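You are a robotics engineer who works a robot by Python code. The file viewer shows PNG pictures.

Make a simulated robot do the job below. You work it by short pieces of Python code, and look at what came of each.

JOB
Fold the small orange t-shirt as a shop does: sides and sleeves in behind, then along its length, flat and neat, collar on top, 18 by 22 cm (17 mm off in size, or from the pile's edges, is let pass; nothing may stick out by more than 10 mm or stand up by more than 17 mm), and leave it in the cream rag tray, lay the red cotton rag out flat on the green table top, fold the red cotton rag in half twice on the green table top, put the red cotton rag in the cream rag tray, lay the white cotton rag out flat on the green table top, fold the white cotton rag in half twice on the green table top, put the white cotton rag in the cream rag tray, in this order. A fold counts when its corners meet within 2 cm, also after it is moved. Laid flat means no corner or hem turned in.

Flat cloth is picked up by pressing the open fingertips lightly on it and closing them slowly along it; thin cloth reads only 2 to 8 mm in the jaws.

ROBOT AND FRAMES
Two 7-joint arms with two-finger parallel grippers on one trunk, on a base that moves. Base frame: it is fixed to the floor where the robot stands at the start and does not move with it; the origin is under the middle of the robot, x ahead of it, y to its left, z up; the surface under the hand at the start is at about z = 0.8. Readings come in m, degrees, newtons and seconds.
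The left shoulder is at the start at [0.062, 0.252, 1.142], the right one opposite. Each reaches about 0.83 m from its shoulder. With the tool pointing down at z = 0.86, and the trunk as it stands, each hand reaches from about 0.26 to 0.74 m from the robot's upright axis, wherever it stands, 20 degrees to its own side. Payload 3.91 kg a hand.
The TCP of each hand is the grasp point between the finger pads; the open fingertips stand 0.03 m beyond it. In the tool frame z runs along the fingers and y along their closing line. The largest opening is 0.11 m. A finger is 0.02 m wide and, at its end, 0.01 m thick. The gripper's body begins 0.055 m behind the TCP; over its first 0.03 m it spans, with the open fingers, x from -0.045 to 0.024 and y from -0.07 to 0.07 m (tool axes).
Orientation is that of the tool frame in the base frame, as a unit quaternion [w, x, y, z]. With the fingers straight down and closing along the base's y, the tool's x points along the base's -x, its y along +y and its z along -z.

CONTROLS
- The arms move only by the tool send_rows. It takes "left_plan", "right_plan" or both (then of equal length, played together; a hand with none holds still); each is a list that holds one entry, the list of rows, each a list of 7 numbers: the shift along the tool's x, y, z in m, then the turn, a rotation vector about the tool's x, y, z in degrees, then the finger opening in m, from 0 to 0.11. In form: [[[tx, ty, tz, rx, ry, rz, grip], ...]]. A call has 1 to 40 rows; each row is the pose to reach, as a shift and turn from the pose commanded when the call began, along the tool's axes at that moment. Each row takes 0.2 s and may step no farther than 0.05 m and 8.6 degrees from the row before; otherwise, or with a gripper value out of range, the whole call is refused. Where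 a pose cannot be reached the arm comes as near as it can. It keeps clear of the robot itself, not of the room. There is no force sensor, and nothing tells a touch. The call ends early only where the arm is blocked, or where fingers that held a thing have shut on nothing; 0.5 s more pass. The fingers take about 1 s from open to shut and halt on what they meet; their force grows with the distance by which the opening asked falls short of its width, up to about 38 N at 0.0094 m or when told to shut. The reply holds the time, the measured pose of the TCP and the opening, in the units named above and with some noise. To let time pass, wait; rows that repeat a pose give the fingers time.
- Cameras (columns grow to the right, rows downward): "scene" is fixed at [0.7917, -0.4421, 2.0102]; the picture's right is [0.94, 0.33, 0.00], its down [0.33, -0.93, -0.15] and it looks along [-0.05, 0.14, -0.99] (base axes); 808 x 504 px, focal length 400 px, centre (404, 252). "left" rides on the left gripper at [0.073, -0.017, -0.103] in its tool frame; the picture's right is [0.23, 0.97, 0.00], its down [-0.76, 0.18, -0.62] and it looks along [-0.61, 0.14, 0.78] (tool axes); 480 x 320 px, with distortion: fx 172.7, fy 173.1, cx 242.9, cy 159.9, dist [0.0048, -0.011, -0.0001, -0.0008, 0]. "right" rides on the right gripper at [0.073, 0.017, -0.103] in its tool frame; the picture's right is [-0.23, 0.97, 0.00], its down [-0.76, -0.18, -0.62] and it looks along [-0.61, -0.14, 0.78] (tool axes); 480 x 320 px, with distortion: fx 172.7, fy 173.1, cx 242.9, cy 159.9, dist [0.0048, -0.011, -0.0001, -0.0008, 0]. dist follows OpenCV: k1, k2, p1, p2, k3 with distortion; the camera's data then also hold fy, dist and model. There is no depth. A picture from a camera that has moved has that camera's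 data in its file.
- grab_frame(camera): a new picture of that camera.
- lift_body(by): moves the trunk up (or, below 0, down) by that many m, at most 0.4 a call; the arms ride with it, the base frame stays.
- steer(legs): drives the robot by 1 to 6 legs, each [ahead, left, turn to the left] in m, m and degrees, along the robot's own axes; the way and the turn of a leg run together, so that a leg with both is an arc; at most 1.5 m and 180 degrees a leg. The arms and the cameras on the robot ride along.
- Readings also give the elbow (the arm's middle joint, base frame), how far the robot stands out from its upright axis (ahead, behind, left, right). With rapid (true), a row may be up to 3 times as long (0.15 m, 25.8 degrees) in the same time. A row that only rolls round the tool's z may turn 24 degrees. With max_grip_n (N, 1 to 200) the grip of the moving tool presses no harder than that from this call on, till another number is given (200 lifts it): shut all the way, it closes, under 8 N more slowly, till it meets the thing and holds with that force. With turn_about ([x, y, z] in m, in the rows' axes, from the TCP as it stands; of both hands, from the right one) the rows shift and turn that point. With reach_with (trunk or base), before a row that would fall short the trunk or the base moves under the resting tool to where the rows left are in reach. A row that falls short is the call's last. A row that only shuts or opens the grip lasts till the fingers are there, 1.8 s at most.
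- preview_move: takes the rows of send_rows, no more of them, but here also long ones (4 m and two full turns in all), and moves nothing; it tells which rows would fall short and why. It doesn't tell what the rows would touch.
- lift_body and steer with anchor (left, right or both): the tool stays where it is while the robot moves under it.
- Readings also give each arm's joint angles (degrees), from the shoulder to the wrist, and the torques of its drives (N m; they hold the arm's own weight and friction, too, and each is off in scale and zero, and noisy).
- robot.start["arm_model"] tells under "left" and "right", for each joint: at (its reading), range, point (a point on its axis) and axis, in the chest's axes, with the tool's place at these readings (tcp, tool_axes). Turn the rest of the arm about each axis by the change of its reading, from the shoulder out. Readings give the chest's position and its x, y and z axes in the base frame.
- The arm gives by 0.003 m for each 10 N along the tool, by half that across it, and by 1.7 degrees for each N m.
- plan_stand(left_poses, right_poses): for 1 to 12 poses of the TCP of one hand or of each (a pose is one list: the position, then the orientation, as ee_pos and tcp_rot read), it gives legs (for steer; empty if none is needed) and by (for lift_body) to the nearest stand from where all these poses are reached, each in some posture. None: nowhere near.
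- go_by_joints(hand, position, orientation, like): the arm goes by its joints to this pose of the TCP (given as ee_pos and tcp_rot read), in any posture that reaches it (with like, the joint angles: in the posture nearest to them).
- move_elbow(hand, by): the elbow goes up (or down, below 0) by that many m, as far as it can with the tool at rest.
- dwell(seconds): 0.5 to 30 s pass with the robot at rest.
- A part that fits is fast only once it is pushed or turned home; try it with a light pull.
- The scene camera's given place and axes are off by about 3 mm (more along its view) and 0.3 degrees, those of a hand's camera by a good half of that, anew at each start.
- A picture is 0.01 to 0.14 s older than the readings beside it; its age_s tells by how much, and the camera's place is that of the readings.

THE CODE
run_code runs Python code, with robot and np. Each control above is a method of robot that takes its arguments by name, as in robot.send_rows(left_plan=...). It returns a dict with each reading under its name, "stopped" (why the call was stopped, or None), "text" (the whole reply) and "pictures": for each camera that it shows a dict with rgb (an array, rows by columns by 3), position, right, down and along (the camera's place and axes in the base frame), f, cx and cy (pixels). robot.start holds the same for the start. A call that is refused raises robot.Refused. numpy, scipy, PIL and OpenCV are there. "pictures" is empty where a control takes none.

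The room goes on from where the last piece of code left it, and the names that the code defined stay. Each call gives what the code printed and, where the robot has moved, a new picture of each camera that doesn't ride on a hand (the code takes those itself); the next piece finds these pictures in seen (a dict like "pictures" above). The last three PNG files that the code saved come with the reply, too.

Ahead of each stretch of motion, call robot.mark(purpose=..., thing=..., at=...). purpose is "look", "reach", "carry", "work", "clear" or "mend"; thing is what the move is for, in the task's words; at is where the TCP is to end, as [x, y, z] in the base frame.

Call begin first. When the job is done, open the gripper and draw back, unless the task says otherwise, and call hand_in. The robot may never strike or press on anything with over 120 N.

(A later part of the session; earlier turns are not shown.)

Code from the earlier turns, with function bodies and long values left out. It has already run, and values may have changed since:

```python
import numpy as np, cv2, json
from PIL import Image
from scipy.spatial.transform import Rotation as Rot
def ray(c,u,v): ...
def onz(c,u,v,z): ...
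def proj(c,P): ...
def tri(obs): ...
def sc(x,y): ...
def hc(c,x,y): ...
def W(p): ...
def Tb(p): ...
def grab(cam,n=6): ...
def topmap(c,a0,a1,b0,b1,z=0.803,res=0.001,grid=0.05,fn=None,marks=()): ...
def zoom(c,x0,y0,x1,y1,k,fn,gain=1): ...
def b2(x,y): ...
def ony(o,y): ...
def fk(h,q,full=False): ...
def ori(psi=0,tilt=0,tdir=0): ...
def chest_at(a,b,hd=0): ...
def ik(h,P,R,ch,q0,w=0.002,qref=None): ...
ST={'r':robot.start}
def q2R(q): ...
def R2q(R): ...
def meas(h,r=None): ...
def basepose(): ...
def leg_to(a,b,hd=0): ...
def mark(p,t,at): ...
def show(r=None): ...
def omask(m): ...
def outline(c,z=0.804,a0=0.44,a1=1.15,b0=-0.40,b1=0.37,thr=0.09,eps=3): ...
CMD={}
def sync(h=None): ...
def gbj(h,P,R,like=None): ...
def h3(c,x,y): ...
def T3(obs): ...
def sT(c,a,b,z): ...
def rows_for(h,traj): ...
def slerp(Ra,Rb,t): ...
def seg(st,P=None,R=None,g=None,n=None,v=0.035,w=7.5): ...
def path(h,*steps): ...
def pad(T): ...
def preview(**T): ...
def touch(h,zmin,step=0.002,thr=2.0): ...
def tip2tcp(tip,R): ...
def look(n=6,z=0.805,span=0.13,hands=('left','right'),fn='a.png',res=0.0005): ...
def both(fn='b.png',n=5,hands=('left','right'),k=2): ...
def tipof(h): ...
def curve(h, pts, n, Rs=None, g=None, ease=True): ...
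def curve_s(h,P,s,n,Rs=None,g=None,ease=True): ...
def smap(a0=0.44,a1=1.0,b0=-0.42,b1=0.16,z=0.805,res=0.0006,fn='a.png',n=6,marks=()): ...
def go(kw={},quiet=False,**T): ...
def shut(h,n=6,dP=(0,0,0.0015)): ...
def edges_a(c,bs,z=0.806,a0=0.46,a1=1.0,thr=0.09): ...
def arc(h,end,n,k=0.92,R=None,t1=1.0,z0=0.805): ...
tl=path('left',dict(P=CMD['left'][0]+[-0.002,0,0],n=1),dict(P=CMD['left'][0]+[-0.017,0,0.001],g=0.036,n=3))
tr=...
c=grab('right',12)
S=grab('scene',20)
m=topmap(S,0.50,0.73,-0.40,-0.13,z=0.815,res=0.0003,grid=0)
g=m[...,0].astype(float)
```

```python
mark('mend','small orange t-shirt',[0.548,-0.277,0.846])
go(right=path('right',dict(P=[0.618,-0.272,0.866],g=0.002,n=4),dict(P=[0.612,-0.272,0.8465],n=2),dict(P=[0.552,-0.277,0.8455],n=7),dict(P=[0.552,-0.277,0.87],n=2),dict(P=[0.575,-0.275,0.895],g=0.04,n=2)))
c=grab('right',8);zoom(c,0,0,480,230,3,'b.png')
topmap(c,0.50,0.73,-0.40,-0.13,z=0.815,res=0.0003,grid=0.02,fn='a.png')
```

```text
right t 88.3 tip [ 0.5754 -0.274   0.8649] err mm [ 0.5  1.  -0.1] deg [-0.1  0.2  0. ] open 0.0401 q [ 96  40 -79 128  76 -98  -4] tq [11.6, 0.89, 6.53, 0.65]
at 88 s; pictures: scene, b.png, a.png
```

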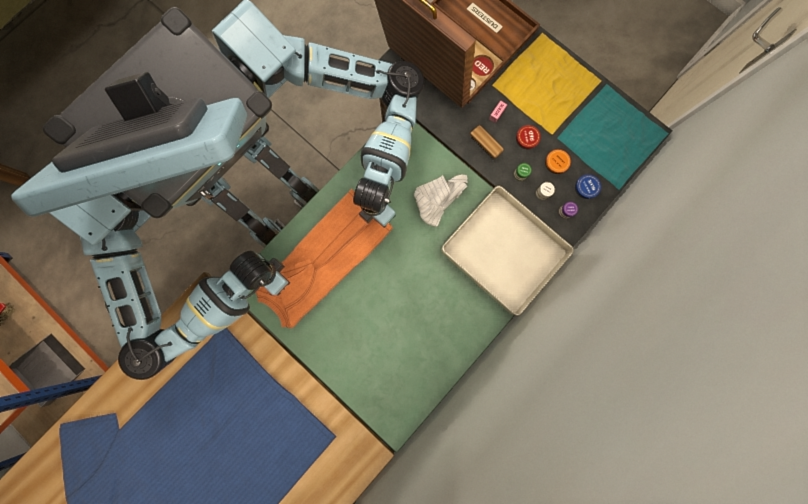

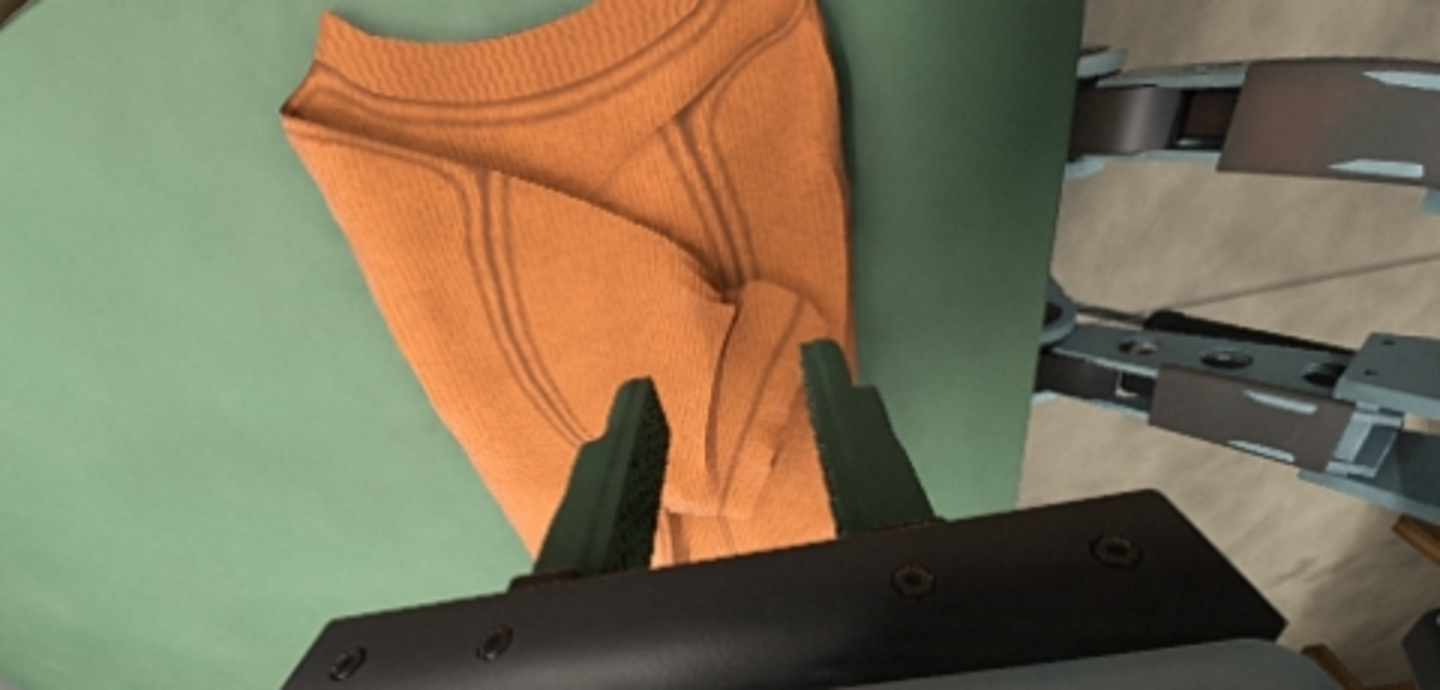

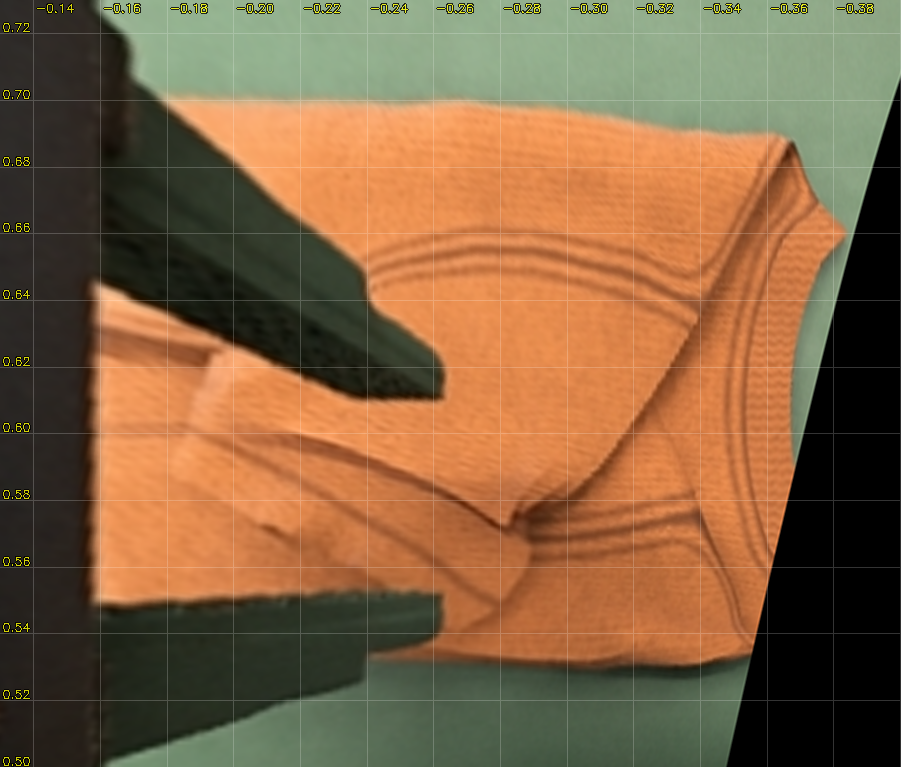

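```python
mark('mend','small orange t-shirt',[0.617,-0.323,0.838])
go(right=path('right',dict(P=[0.610,-0.323,0.862],g=0.08,n=3),dict(P=[0.610,-0.323,0.8375],n=3)))
c=grab('right',6);topmap(c,0.50,0.73,-0.40,-0.13,z=0.809,res=0.0003,grid=0.02,fn='b.png')
go(right=path('right',dict(P=[0.617,-0.323,0.8375],g=0.106,n=5)))
c=grab('right',6);topmap(c,0.50,0.73,-0.40,-0.13,z=0.809,res=0.0003,grid=0.02,fn='a.png')
```

```text
right t 89.8 tip [ 0.6104 -0.3228  0.8082] err mm [0.3 0.3 0.7] deg [-0.2 -0.  -0.1] open 0.0802 q [ 92  47 -83 121  70 -90 -16] tq [11.06, 2.33, 6.82, 1.38]
right t 91.0 tip [ 0.6168 -0.322   0.8077] err mm [-0.2  1.1  0.2] deg [-0.2 -0.  -0.1] open 0.1058 q [ 92  46 -82 120  70 -90 -17] tq [10.84, 1.89, 6.98, 0.78]
at 91 s; pictures: scene, b.png, a.png
```

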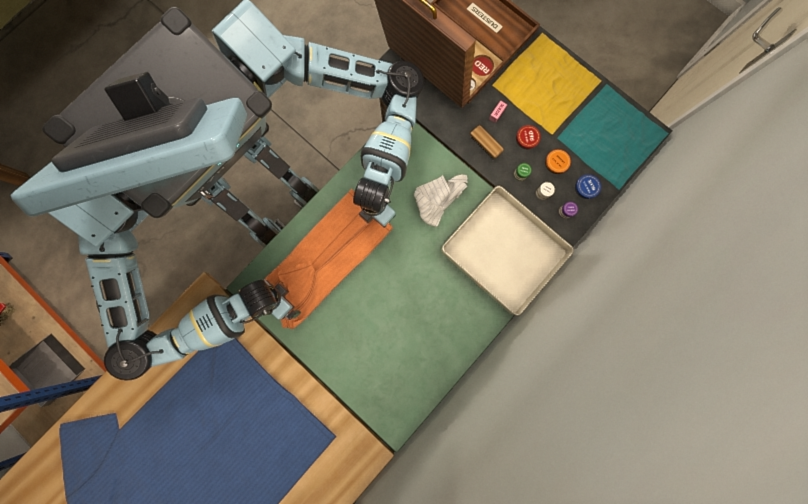

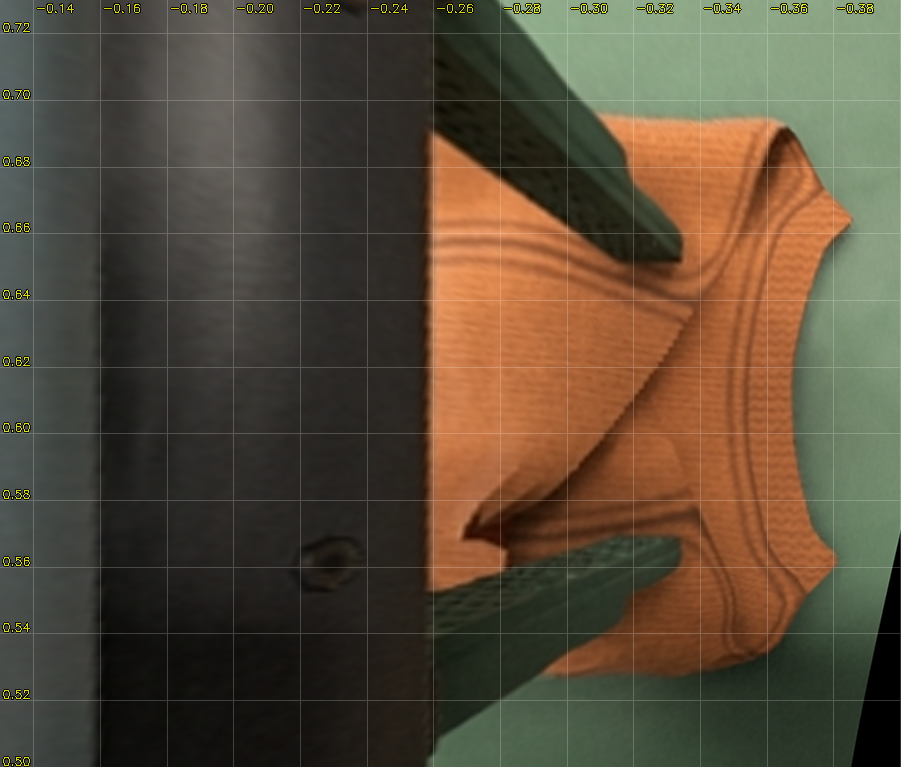

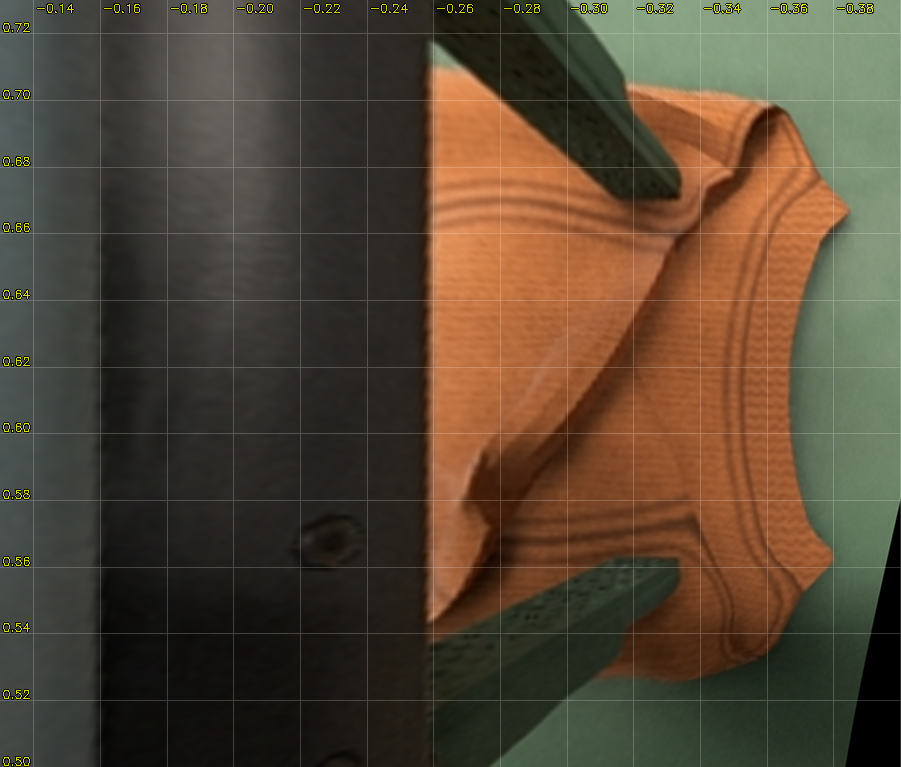

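```python
mark('clear','small orange t-shirt',[0.60,-0.30,0.90])
go(right=path('right',dict(P=[0.617,-0.323,0.865],n=2),dict(P=[0.60,-0.30,0.90],g=0.06,n=2)))
c=grab('right',6);topmap(c,0.50,0.73,-0.40,-0.13,z=0.809,res=0.0003,grid=0.02,fn='a.png')
mark('reach','small orange t-shirt',[0.555,0.05,0.86])
def steer(a,b,hd,**kw):
    leg=leg_to(a,b,hd); ST['r']=robot.steer(legs=[leg],**kw); r=ST['r']
    print([l for l in r['text'].split('\n') if not any(l.startswith(k) for k in('time','left_','right_','trunk travel','robot x','chest','left joints allow','right joints allow'))]); sync(); show()
steer(0.205,-0.133,-20,anchor='both')
```

```text
right t 92.2 tip [ 0.5995 -0.2996  0.8706] err mm [-0.5  0.5  0.6] deg [-0.2 -0.  -0.1] open 0.0602 q [ 97  44 -78 126  78 -97 -10] tq [11.76, 2.01, 7.16, 0.7]
['stands out: [0.49, 0.29, 0.64, 0.38]']
t 95.5 stopped None base [  0.203  -0.137 -20.3  ] chest [ 0.246 -0.151  1.151]
  left [0.6601 0.0493 0.894 ] z [ 0. -0. -1.] x [ 0.  1. -0.] open 0.0362 q [85.8, 74.9, -68.4, 131.7, 78.9, -89.1, -14.7] elb [0.55 0.34 1.09]
  right [ 0.5999 -0.2998  0.9001] z [-0.  0. -1.] x [-0. -1. -0.] open 0.0602 q [100.8, 17.0, -81.9, 105.1, 76.6, -97.1, -23.8] elb [ 0.45 -0.57  1.06]
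at 95 s; pictures: scene, a.png
```

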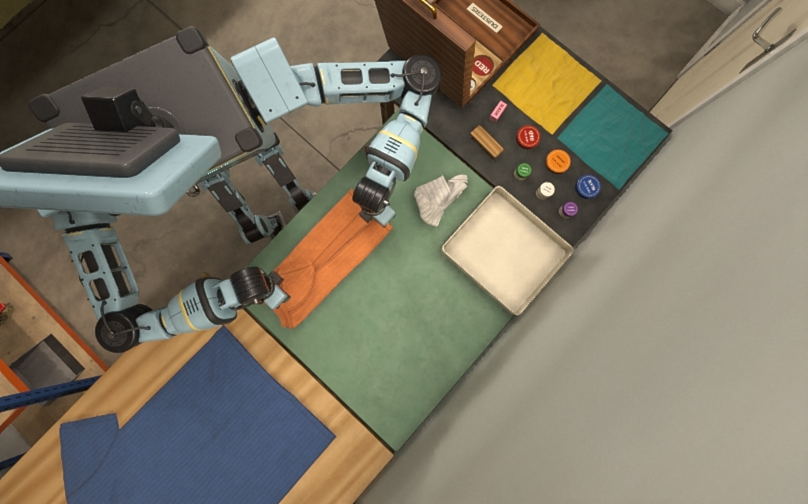

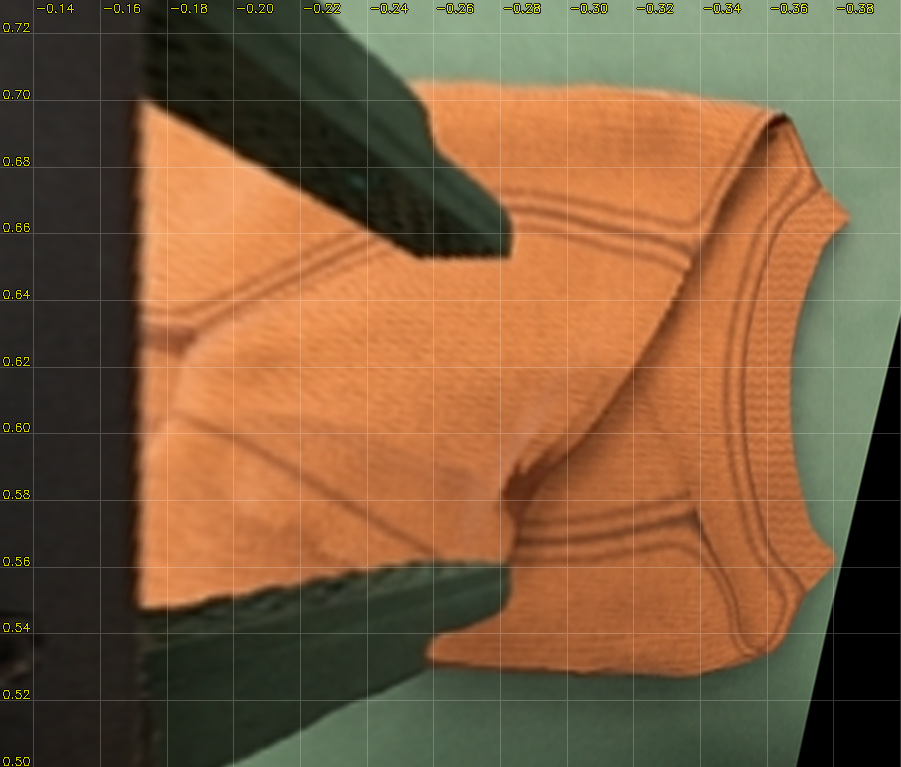

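```python
def ot(psi,ta=0,tb=0): return ori(psi,np.hypot(ta,tb),np.degrees(np.arctan2(tb,ta)))
RL=ot(-180,-11,-6);RR=ot(0,6,-6)
tl=curve('left',[[0.683,0.048,0.85],[0.683,0.048,0.83]],16,[RL,RL],g=0.036,ease=False)
tl=path('left',dict(P=tip2tcp([0.683,0.048,0.86],RL),R=RL,g=0.036,n=13),dict(P=tip2tcp([0.683,0.048,0.83],RL),n=3))
tr=path('right',dict(P=tip2tcp([0.557,0.03,0.86],RR),R=RR,g=0.036,n=13),dict(P=tip2tcp([0.557,0.048,0.83],RR),n=3))
def arc_from(st,end,n,k=0.92,R=None):
    p0=st[0]+0.03*st[1][:,2];e=np.array(end,float);r=np.linalg.norm((e-p0)[:2])/2;out=[]
    for t in np.arange(1,n+1)/n:
        th=np.pi*t;s=(1-np.cos(th))/2;p=p0+(e-p0)*s;p[2]+=k*r*np.sin(th);Rr=st[1] if R is None else slerp(st[1],R,t)
        out.append([p-0.03*Rr[:,2],Rr,st[2]])
    return out
preview(left=tl+arc_from(tl[-1],[0.68,-0.33,0.82],20,0.7,ot(-180,-11,3)),right=tr+arc_from(tr[-1],[0.555,-0.33,0.82],20,0.7,ot(0,6,3)))
```

```text
right hand would fall short: row 9, 10, 11, 12, 13, 14, 15, 16, 17, 18, 19, 20, 21, 22, 23, 24 (row 9: the arm would meet the robot's body; short by 0.012 m and 3.0 degrees; another posture of the arm reaches the last pose; with reach_with the robot looks for a place from which the rows are in reach)
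at 95 s; pictures: scene
```

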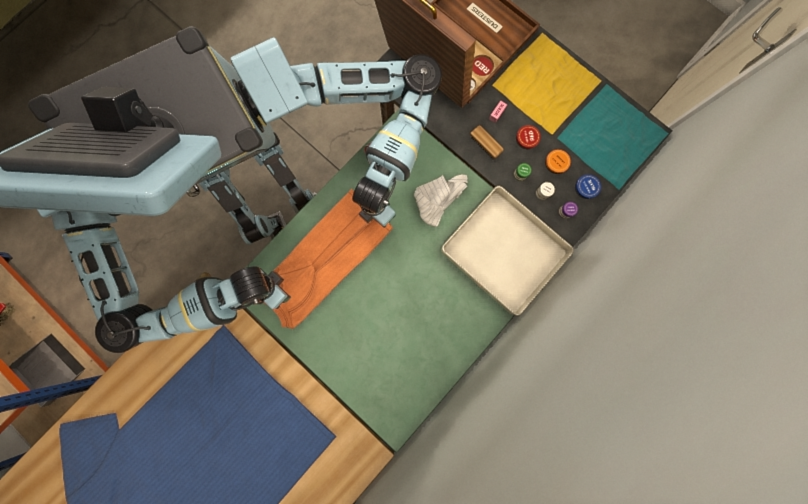

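```python
def hyp(traj,stand):
    a0,b0,h0=basepose(); Rz=Rot.from_euler('z',h0-stand[2],degrees=True).as_matrix()
    return [[Rz@(np.array(p)-[stand[0],stand[1],0])+[a0,b0,0],Rz@R,g] for p,R,g in traj]
def prev_h(stand,**T):
    T,n=pad(T)
    r=robot.preview_move(**{h+'_plan':[rows_for(h,hyp(t,stand))] for h,t in T.items()}); return r['text']
def keyp(tbs,tbe):
    RL=ot(-180,-11,tbs);RR=ot(0,6,tbs)
    l0=[tip2tcp([0.683,0.048,0.806],RL),RL,0.03];r0=[tip2tcp([0.557,0.048,0.806],RR),RR,0.03]
    l=[[l0[0]+[0,0,.05],RL,0.03],l0]+arc_from(l0,[0.68,-0.33,0.82],8,0.7,ot(-180,-11,tbe)); r=[[r0[0]+[0,0,.05],RR,0.03],r0]+arc_from(r0,[0.555,-0.33,0.82],8,0.7,ot(0,6,tbe))
    return l,r
l,r=keyp(-6,0)
for st in[(0.203,-0.137,-12),(0.203,-0.137,-6),(0.203,-0.137,0),(0.17,-0.137,-12),(0.17,-0.137,-6),(0.203,-0.07,-20),(0.203,-0.07,-12),(0.17,-0.07,-20),(0.17,-0.03,-25)]:
    print(st,prev_h(st,left=l,right=r)[:420])
```

```text
(0.203, -0.137, -12) right hand would fall short: row 1, 2, 3, 4, 5 (row 1: the arm would meet the robot's body; short by 0.087 m and 29.0 degrees; another posture of the arm reaches the last pose; with reach_with the robot looks for a place from which the rows are in reach)
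(0.203, -0.137, -6) left hand would fall short: row 10 (row 10: the arm would meet the robot's body; short by 0.024 m and 0.0 degrees; no clear posture reaches the last pose from here; it does with the base 0.0 m ahead and -0.1 to the left and the trunk moved by -0.15; with reach_with the robot looks for a place from which the rows are in reach)
right hand would fall short: row 1, 2, 3, 4 (row 1: the arm would meet the robot's body; sho
(0.203, -0.137, 0) left hand would fall short: row 9, 10 (row 9: the arm would meet the robot's body; short by 0.048 m and 0.0 degrees; no clear posture reaches the last pose from here; it does with the base 0.0 m ahead and -0.1 to the left and the trunk moved by -0.3; with reach_with the robot looks for a place from which the rows are in reach)
right hand would fall short: row 1, 2, 3 (row 1: the arm would meet the robot's body; short
(0.17, -0.137, -12) right hand would fall short: row 1, 2, 3, 4, 5 (row 1: the arm would meet the robot's body; short by 0.088 m and 30.0 degrees; another posture of the arm reaches the last pose; with reach_with the robot looks for a place from which the rows are in reach)
(0.17, -0.137, -6) left hand would fall short: row 9, 10 (row 9: the arm would meet the robot's body; short by 0.012 m and 0.0 degrees; no clear posture reaches the last pose from here; it does with the base 0.0 m ahead and -0.1 to the left; with reach_with the robot looks for a place from which the rows are in reach)
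right hand would fall short: row 1, 2, 3, 4 (row 1: the arm would meet the robot's body; short by 0.053 m and 22.0 degr
(0.203, -0.07, -20) right hand would fall short: row 1, 2, 3, 4 (row 1: the arm would meet the robot's body; short by 0.067 m and 21.0 degrees; another posture of the arm reaches the last pose; with reach_with the robot looks for a place from which the rows are in reach)
(0.203, -0.07, -12) left hand would fall short: row 9, 10 (row 9: the arm would meet the robot's body; short by 0.017 m and 0.0 degrees; no clear posture reaches the last pose from here; it does with the base 0.0 m ahead and -0.1 to the left and the trunk moved by -0.15; with reach_with the robot looks for a place from which the rows are in reach)
right hand would fall short: row 1, 2, 3 (row 1: the arm would meet the robot's body; shor
(0.17, -0.07, -20) right hand would fall short: row 1, 2, 3, 4 (row 1: the arm would meet the robot's body; short by 0.071 m and 22.0 degrees; another posture of the arm reaches the last pose; with reach_with the robot looks for a place from which the rows are in reach)
(0.17, -0.03, -25) left hand would fall short: row 10 (row 10: the arm would meet the robot's body; short by 0.011 m and 0.0 degrees; the last pose is in reach with the trunk moved by -0.05 m; with reach_with the robot looks for a place from which the rows are in reach)
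right hand would fall short: row 1, 2, 3, 4 (row 1: the arm would meet the robot's body; short by 0.061 m and 19.0 degrees; another posture of the arm reaches the last
at 95 s; pictures: scene
```

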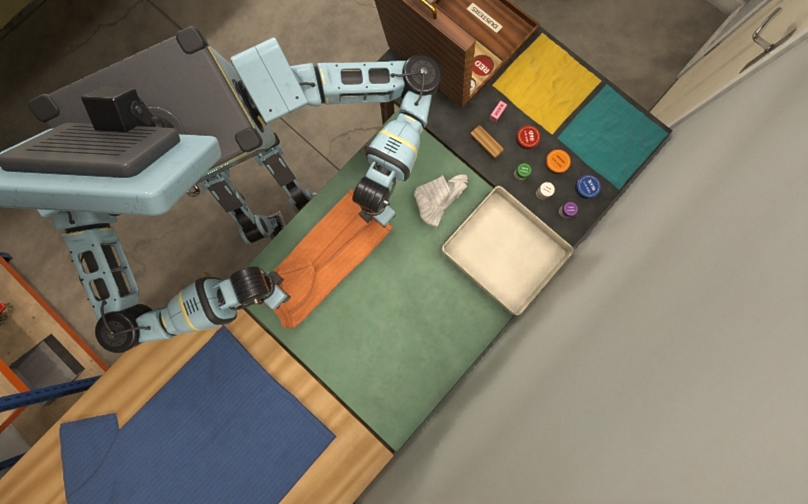

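```python
for st in[(0.203,-0.137,8),(0.203,-0.137,14),(0.19,-0.10,6),(0.19,-0.10,10),(0.19,-0.05,0)]:
    print(st,prev_h(st,left=l[:6],right=r[:6])[:420])
for st in[(0.19,-0.10,-15),(0.19,-0.10,-20),(0.203,-0.137,-14)]:
    print(st,prev_h(st,left=l[5:],right=r[5:])[:420])
```

```text
(0.203, -0.137, 8) every row is in reach
(0.203, -0.137, 14) every row is in reach
(0.19, -0.1, 6) every row is in reach
(0.19, -0.1, 10) every row is in reach
(0.19, -0.05, 0) every row is in reach
(0.19, -0.1, -15) every row is in reach
(0.19, -0.1, -20) every row is in reach
(0.203, -0.137, -14) every row is in reach
at 95 s; pictures: scene
```

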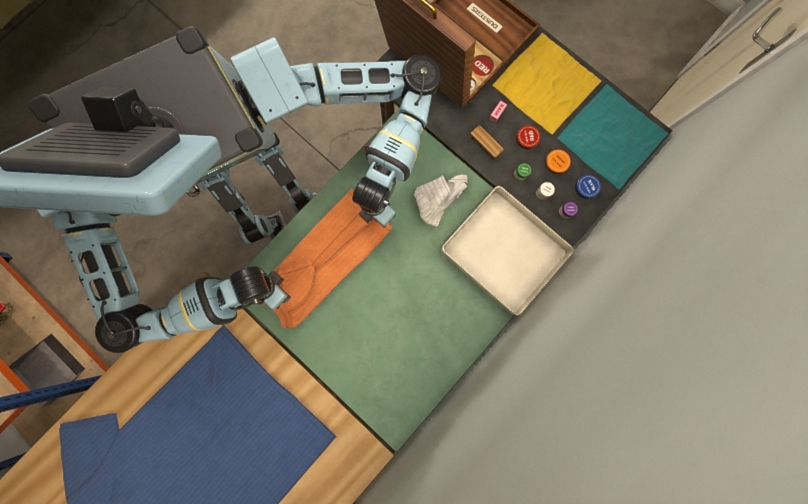

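```python
mark('reach','small orange t-shirt',[0.557,0.048,0.86])
steer(0.203,-0.137,8.5,anchor='left')
RL=ot(-180,-11,-6);RR=ot(0,6,-6)
tl=path('left',dict(P=tip2tcp([0.70,0.052,0.865],RL),R=RL,g=0.036,n=13),dict(P=tip2tcp([0.683,0.048,0.83],RL),n=5))
tr=path('right',dict(P=tip2tcp([0.553,-0.07,0.865],RR),R=RR,g=0.036,n=13),dict(P=tip2tcp([0.557,0.048,0.83],RR),n=5))
print(robot.preview_move(left_plan=[rows_for('left',tl)],right_plan=[rows_for('right',tr)])['text'])
```

```text
['stands out: [0.54, 0.29, 0.46, 0.38]']
t 100.0 stopped None base [ 0.203 -0.137  8.8  ] chest [ 0.248 -0.129  1.152]
  left [0.6596 0.0497 0.8937] z [ 0.  0. -1.] x [-0.  1.  0.] open 0.0362 q [95.6, 29.5, -74.2, 103.9, 73.6, -99.3, -28.2] elb [0.49 0.3  1.04]
  right [ 0.6296 -0.0886  0.9   ] z [-0. -0. -1.] x [ 0.48 -0.88 -0.  ] open 0.0602 q [100.7, 17.1, -81.9, 105.1, 76.6, -97.0, -23.8] elb [ 0.63 -0.4   1.06]
every row is in reach
at 100 s; pictures: scene
```

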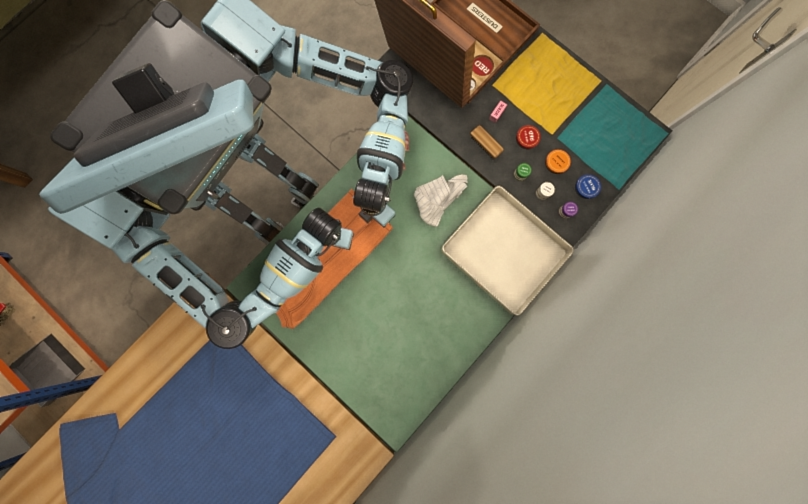

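```python
def mix(h,pts,s,n,Rs,g=None,ease=False): return curve_s(h,np.vstack([tipof(h),np.array(pts,float)]),np.r_[0,s],n,Rs,g,ease)
R0l,R0r=CMD['left'][1],CMD['right'][1]
tl=mix('left',[[0.70,0.056,0.865],[0.695,0.052,0.86],[0.683,0.048,0.83]],[0.3,0.8,1],20,[slerp(R0l,RL,0.375),RL,RL],g=0.036)
tr=mix('right',[[0.565,-0.10,0.87],[0.553,-0.02,0.862],[0.557,0.048,0.83]],[0.3,0.8,1],20,[slerp(R0r,RR,0.375),RR,RR],g=0.036)
preview(left=tl,right=tr)
go(left=tl,right=tr)
look(z=0.808,span=0.1,res=0.0004);both();
```

```text
every row is in reach
left t 104.5 tip [0.6827 0.0477 0.8302] err mm [-0.2 -0.3  0.2] deg [0.1 0.1 0.2] open 0.0362 q [  95   26  -76   86   83  -96 -130] tq [19.62, 0.61, 7.61, 2.51]
right t 104.5 tip [0.557  0.0478 0.8305] err mm [ 0.1 -0.2  0.5] deg [-0.1  0.1  0.1] open 0.0353 q [101 -12 -93  85  72 -96 106] tq [11.96, -2.73, 7.17, 1.09]
at 104 s; pictures: scene, t.png, a.png, b.png
```

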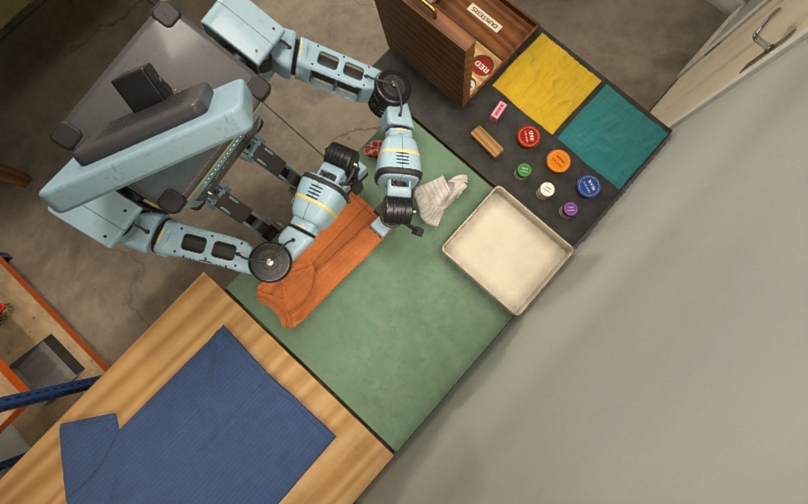

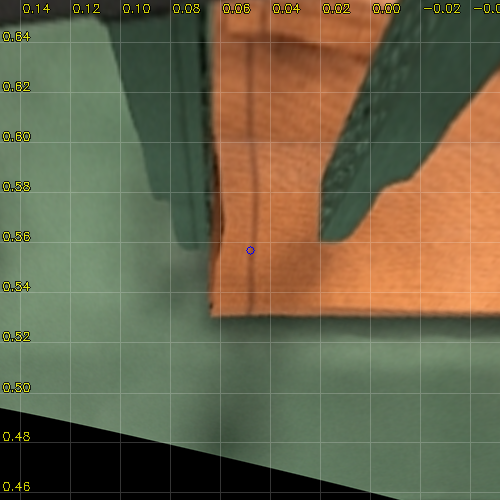

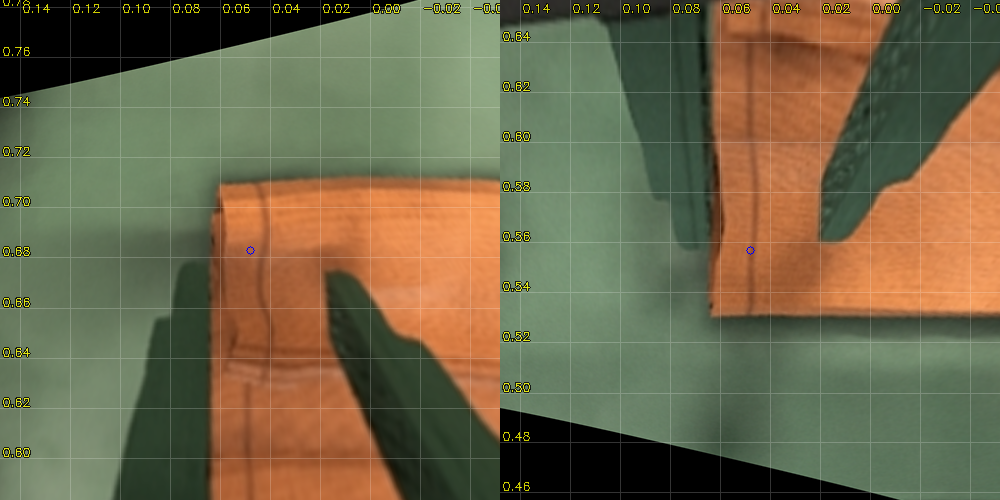

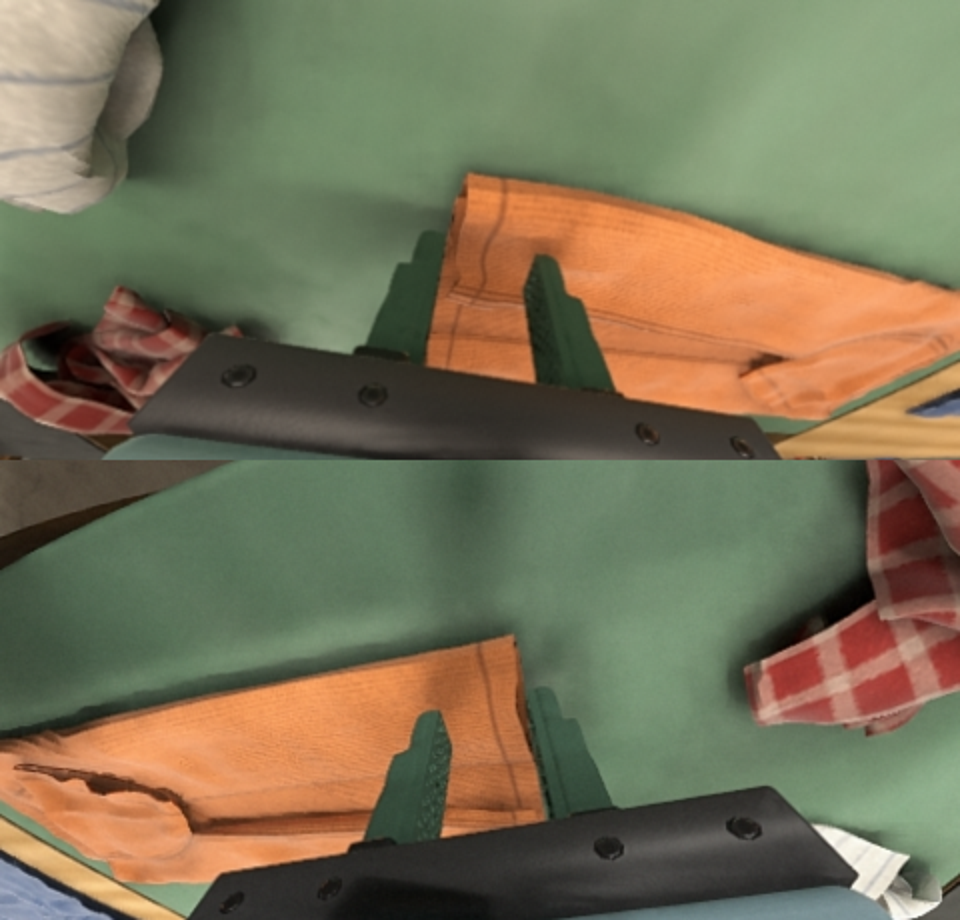

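```python
go(left=path('left',dict(P=tip2tcp([0.685,0.0485,0.8035],RL),n=3)),right=path('right',dict(P=tip2tcp([0.555,0.049,0.8025],RR),n=3)))
def shut(h,dP=(0,0,0)):
    g=CMD[h][2]; p=CMD[h][0]; return [[p+np.array(dP)*t,CMD[h][1],g*(1-t)] for t in(0.34,0.67,1.0)]
go(left=shut('left'),right=shut('right'))
both(k=3);
```

```text
left t 105.5 tip [0.6838 0.0479 0.8076] err mm [-1.1 -0.7  4.1] deg [0.1 0.1 0.2] open 0.036 q [  94   25  -77   84   82  -94 -132] tq [17.2, 0.95, 5.11, 1.06]
right t 105.5 tip [0.5554 0.0491 0.8052] err mm [ 0.4 -0.1  2.7] deg [ 0.3 -0.1 -0. ] open 0.035 q [100 -12 -96  84  70 -93 106] tq [9.33, -3.92, 5.38, 0.48]
left t 111.9 tip [0.6849 0.0464 0.8079] err mm [-0.2 -2.1  4.4] deg [ 0.  -0.  -0.1] open 0.006 q [  94   25  -77   84   82  -94 -132] tq [16.05, 2.83, 4.6, 1.29]
right t 111.9 tip [0.5546 0.0478 0.8058] err mm [-0.5 -1.2  3.3] deg [ 0.  -0.3 -0. ] open 0.0062 q [100 -12 -96  84  70 -94 106] tq [9.97, -3.7, 5.42, 0.73]
at 112 s; pictures: scene, b.png
```

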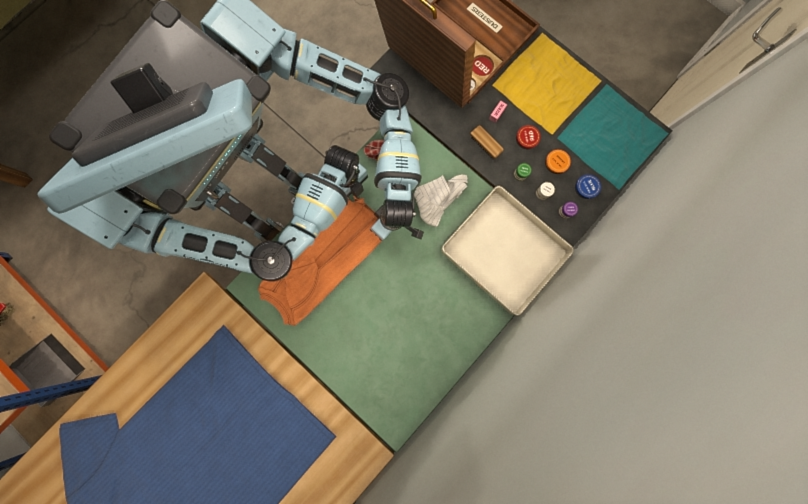

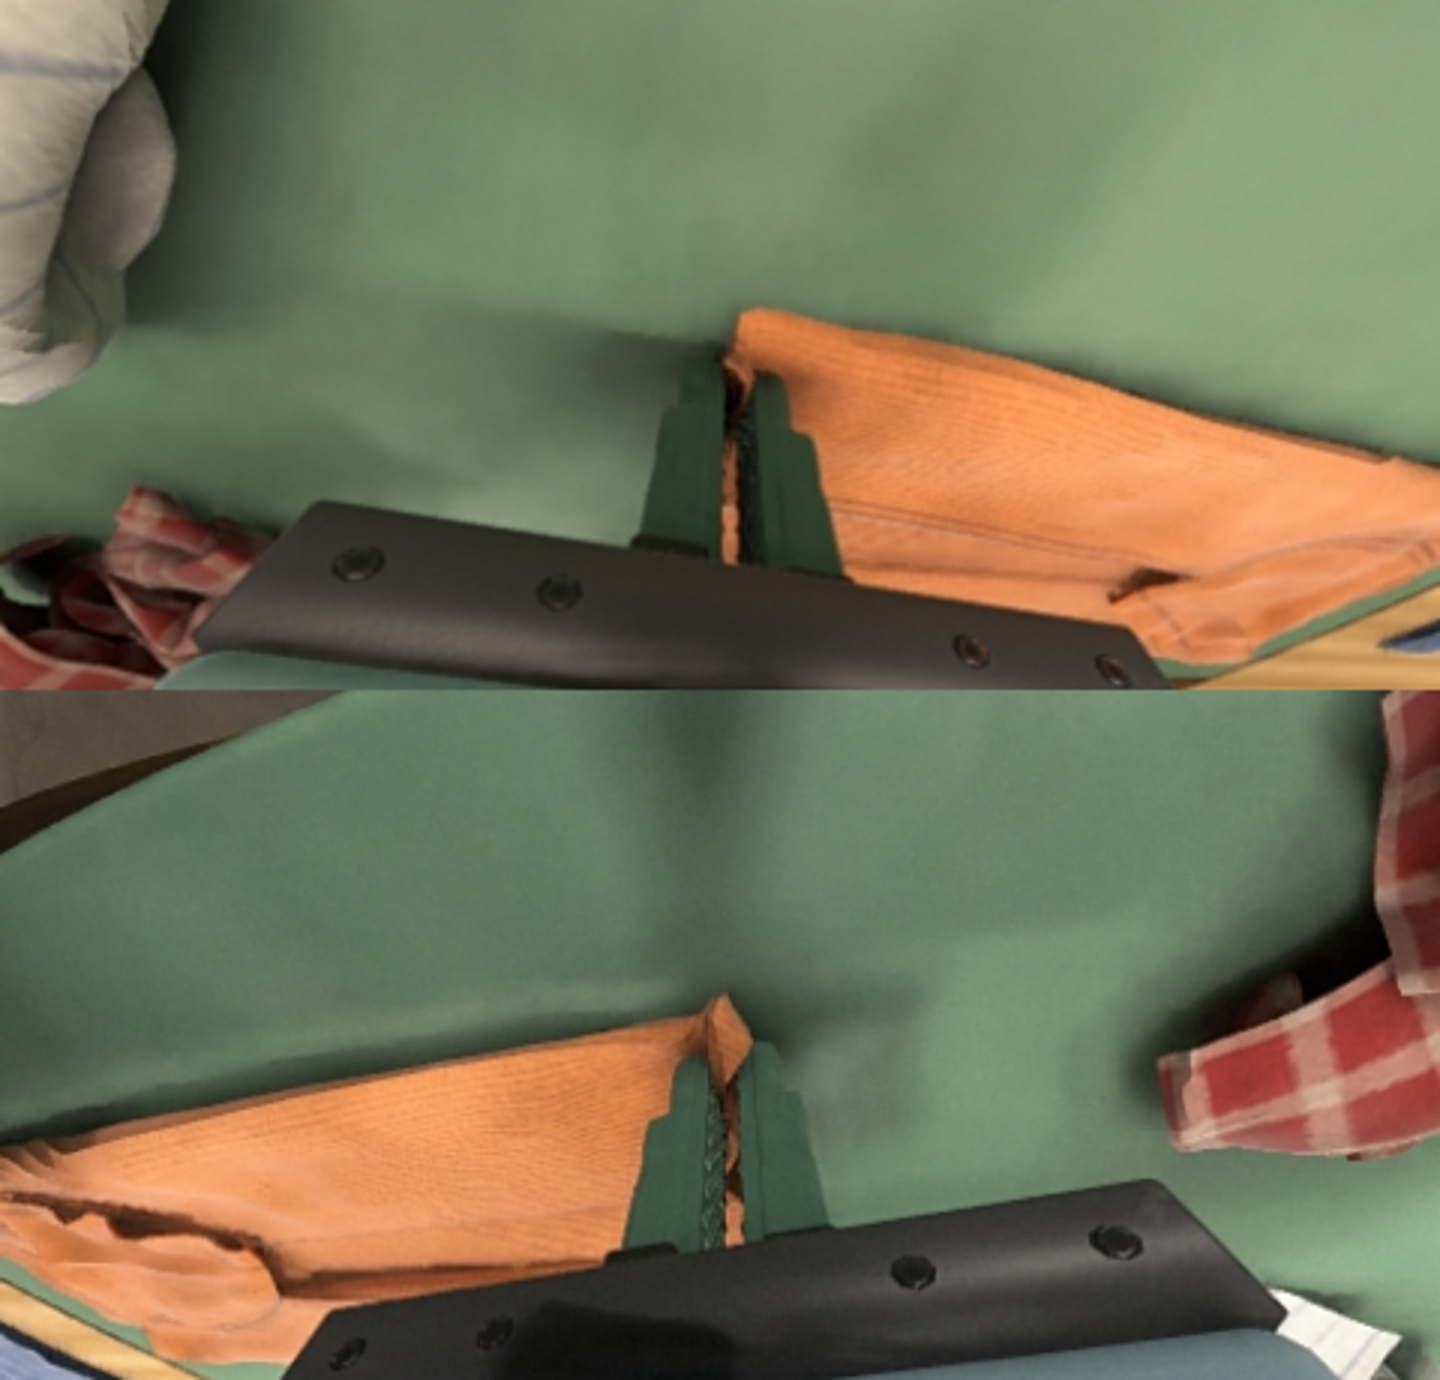

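```python
def lift_state(h,z): 
    p=CMD[h][0].copy(); p[2]+=z; return [p,CMD[h][1],CMD[h][2]]
aL=arc_from(lift_state('left',0.004),[0.680,-0.325,0.825],24,0.76,ot(-180,-11,3));aR=arc_from(lift_state('right',0.004),[0.550,-0.325,0.825],24,0.76,ot(0,6,3))
preview(left=aL[:12],right=aR[:12])
mark('work','small orange t-shirt',aL[-1][0])
go(left=aL[:12],right=aR[:12])
both(k=3);
```

```text
every row is in reach
left t 114.8 tip [ 0.6823 -0.1385  0.9581] err mm [-0.3 -0.4 -0. ] deg [ 0.2 -0.1 -0.1] open 0.0048 q [ 112   -4  -78   70   92 -104 -115] tq [20.5, 0.62, 7.52, 1.39]
right t 114.8 tip [ 0.5518 -0.1386  0.9579] err mm [-0.7 -0.6 -0. ] deg [ 0.  -0.  -0.1] open 0.0046 q [117  22 -84 128  90 -99 115] tq [11.8, -0.48, 6.54, -0.97]
at 115 s; pictures: scene, b.png
```

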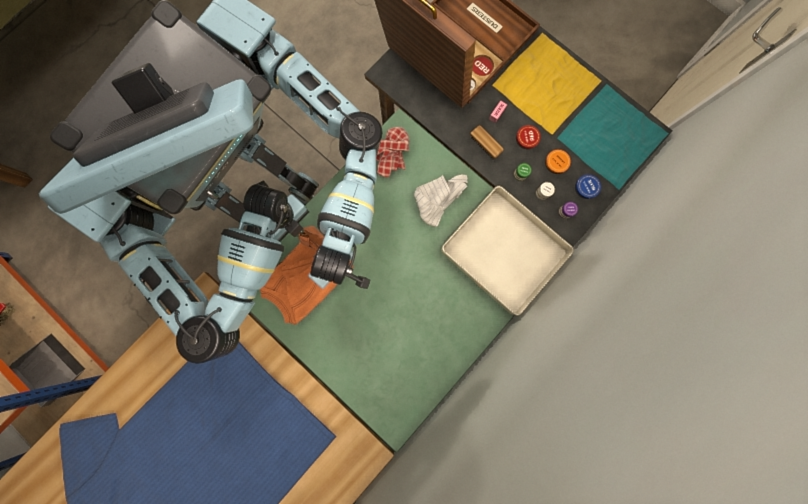

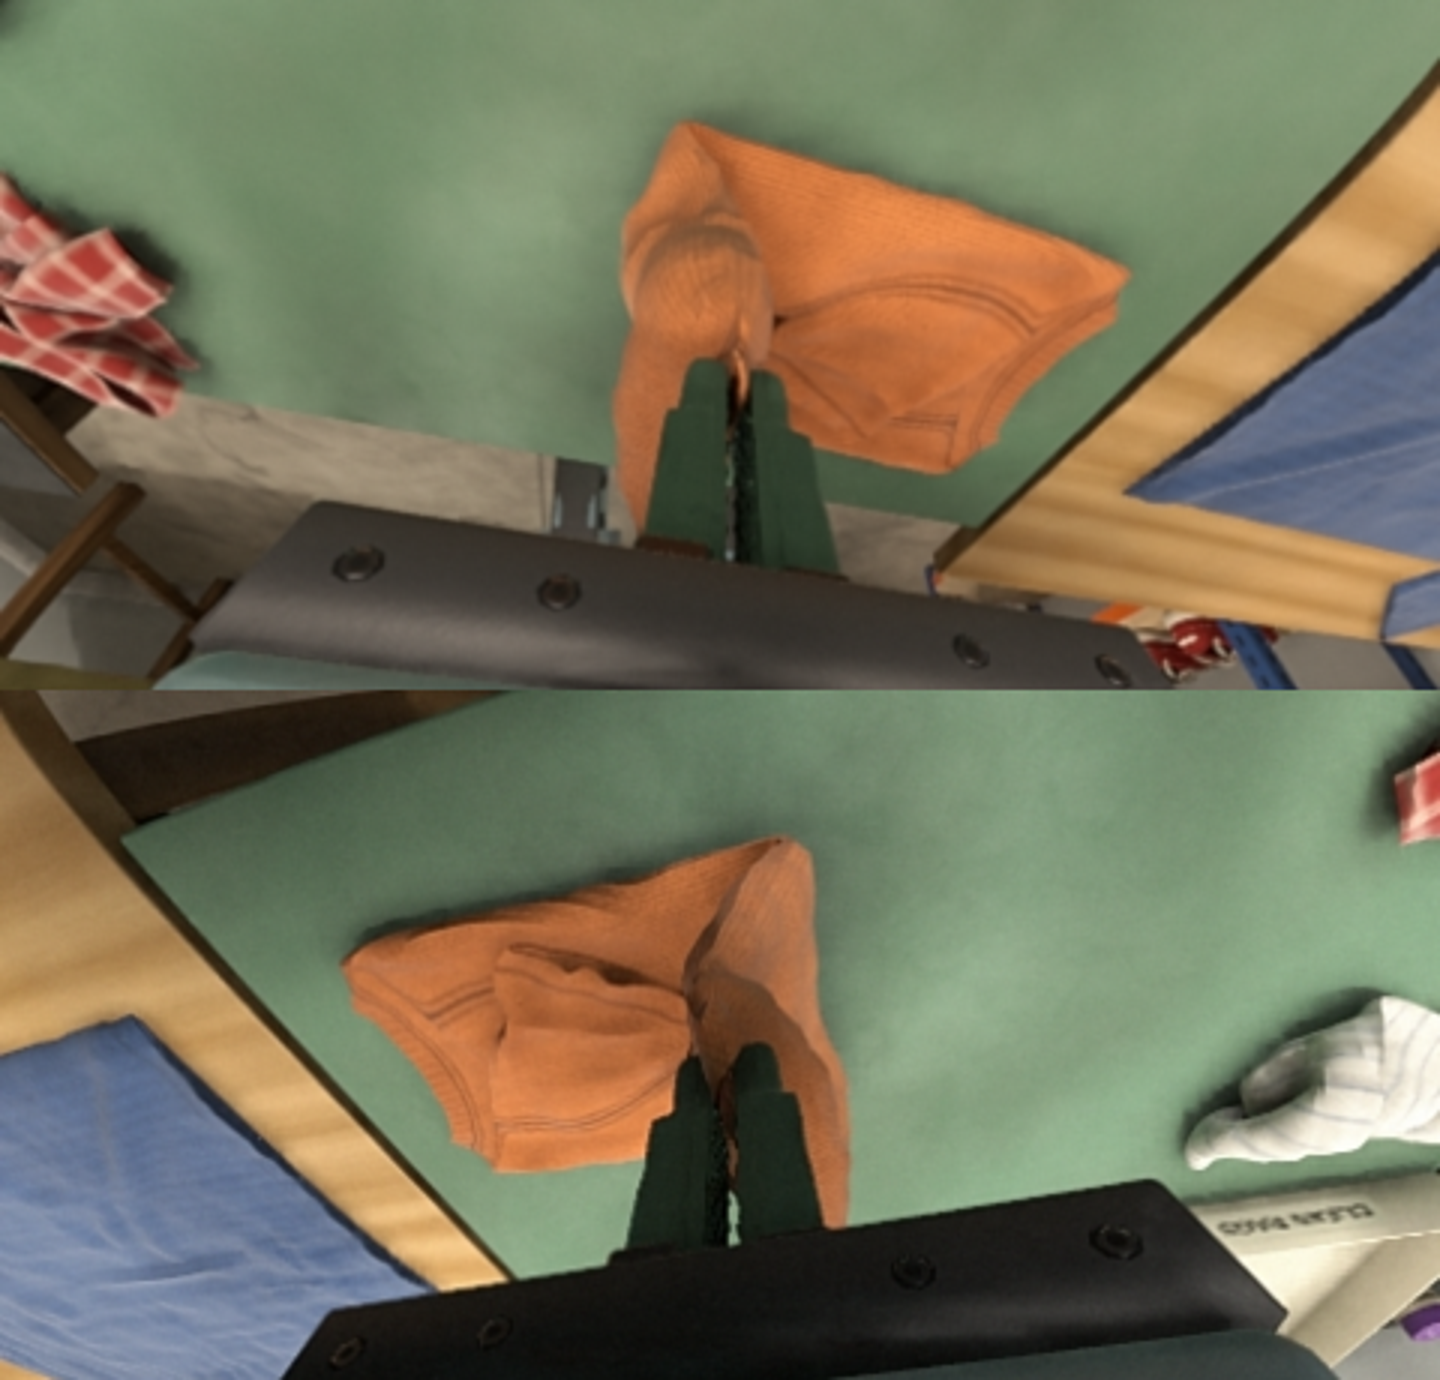

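```python
steer(0.203,-0.137,-16,anchor='both')
preview(left=aL[12:],right=aR[12:])
cs=both(k=2)
topmap(cs['left'],0.48,0.76,-0.42,-0.06,z=0.806,res=0.0004,grid=0.02,fn='a.png')
topmap(cs['right'],0.48,0.76,-0.42,-0.06,z=0.806,res=0.0004,grid=0.02,fn='c.png')
```

```text
['stands out: [0.58, 0.29, 0.48, 0.31]']
t 120.5 stopped None base [  0.202  -0.137 -15.9  ] chest [ 0.247 -0.149  1.151]
  left [ 0.6881 -0.1378  0.9879] z [-0.19 -0.03 -0.98] x [ 0.98 -0.01 -0.19] open 0.0048 q [107.6, 33.2, -73.0, 101.8, 96.7, -102.9, -94.6] elb [0.66 0.16 1.11]
  right [ 0.5492 -0.1378  0.9875] z [ 0.11 -0.03 -0.99] x [-0.99 -0.   -0.11] open 0.0046 q [117.8, -3.1, -85.2, 107.8, 86.6, -96.1, 94.4] elb [ 0.53 -0.44  1.15]
every row is in reach
at 121 s; pictures: scene, b.png, a.png, c.png
```

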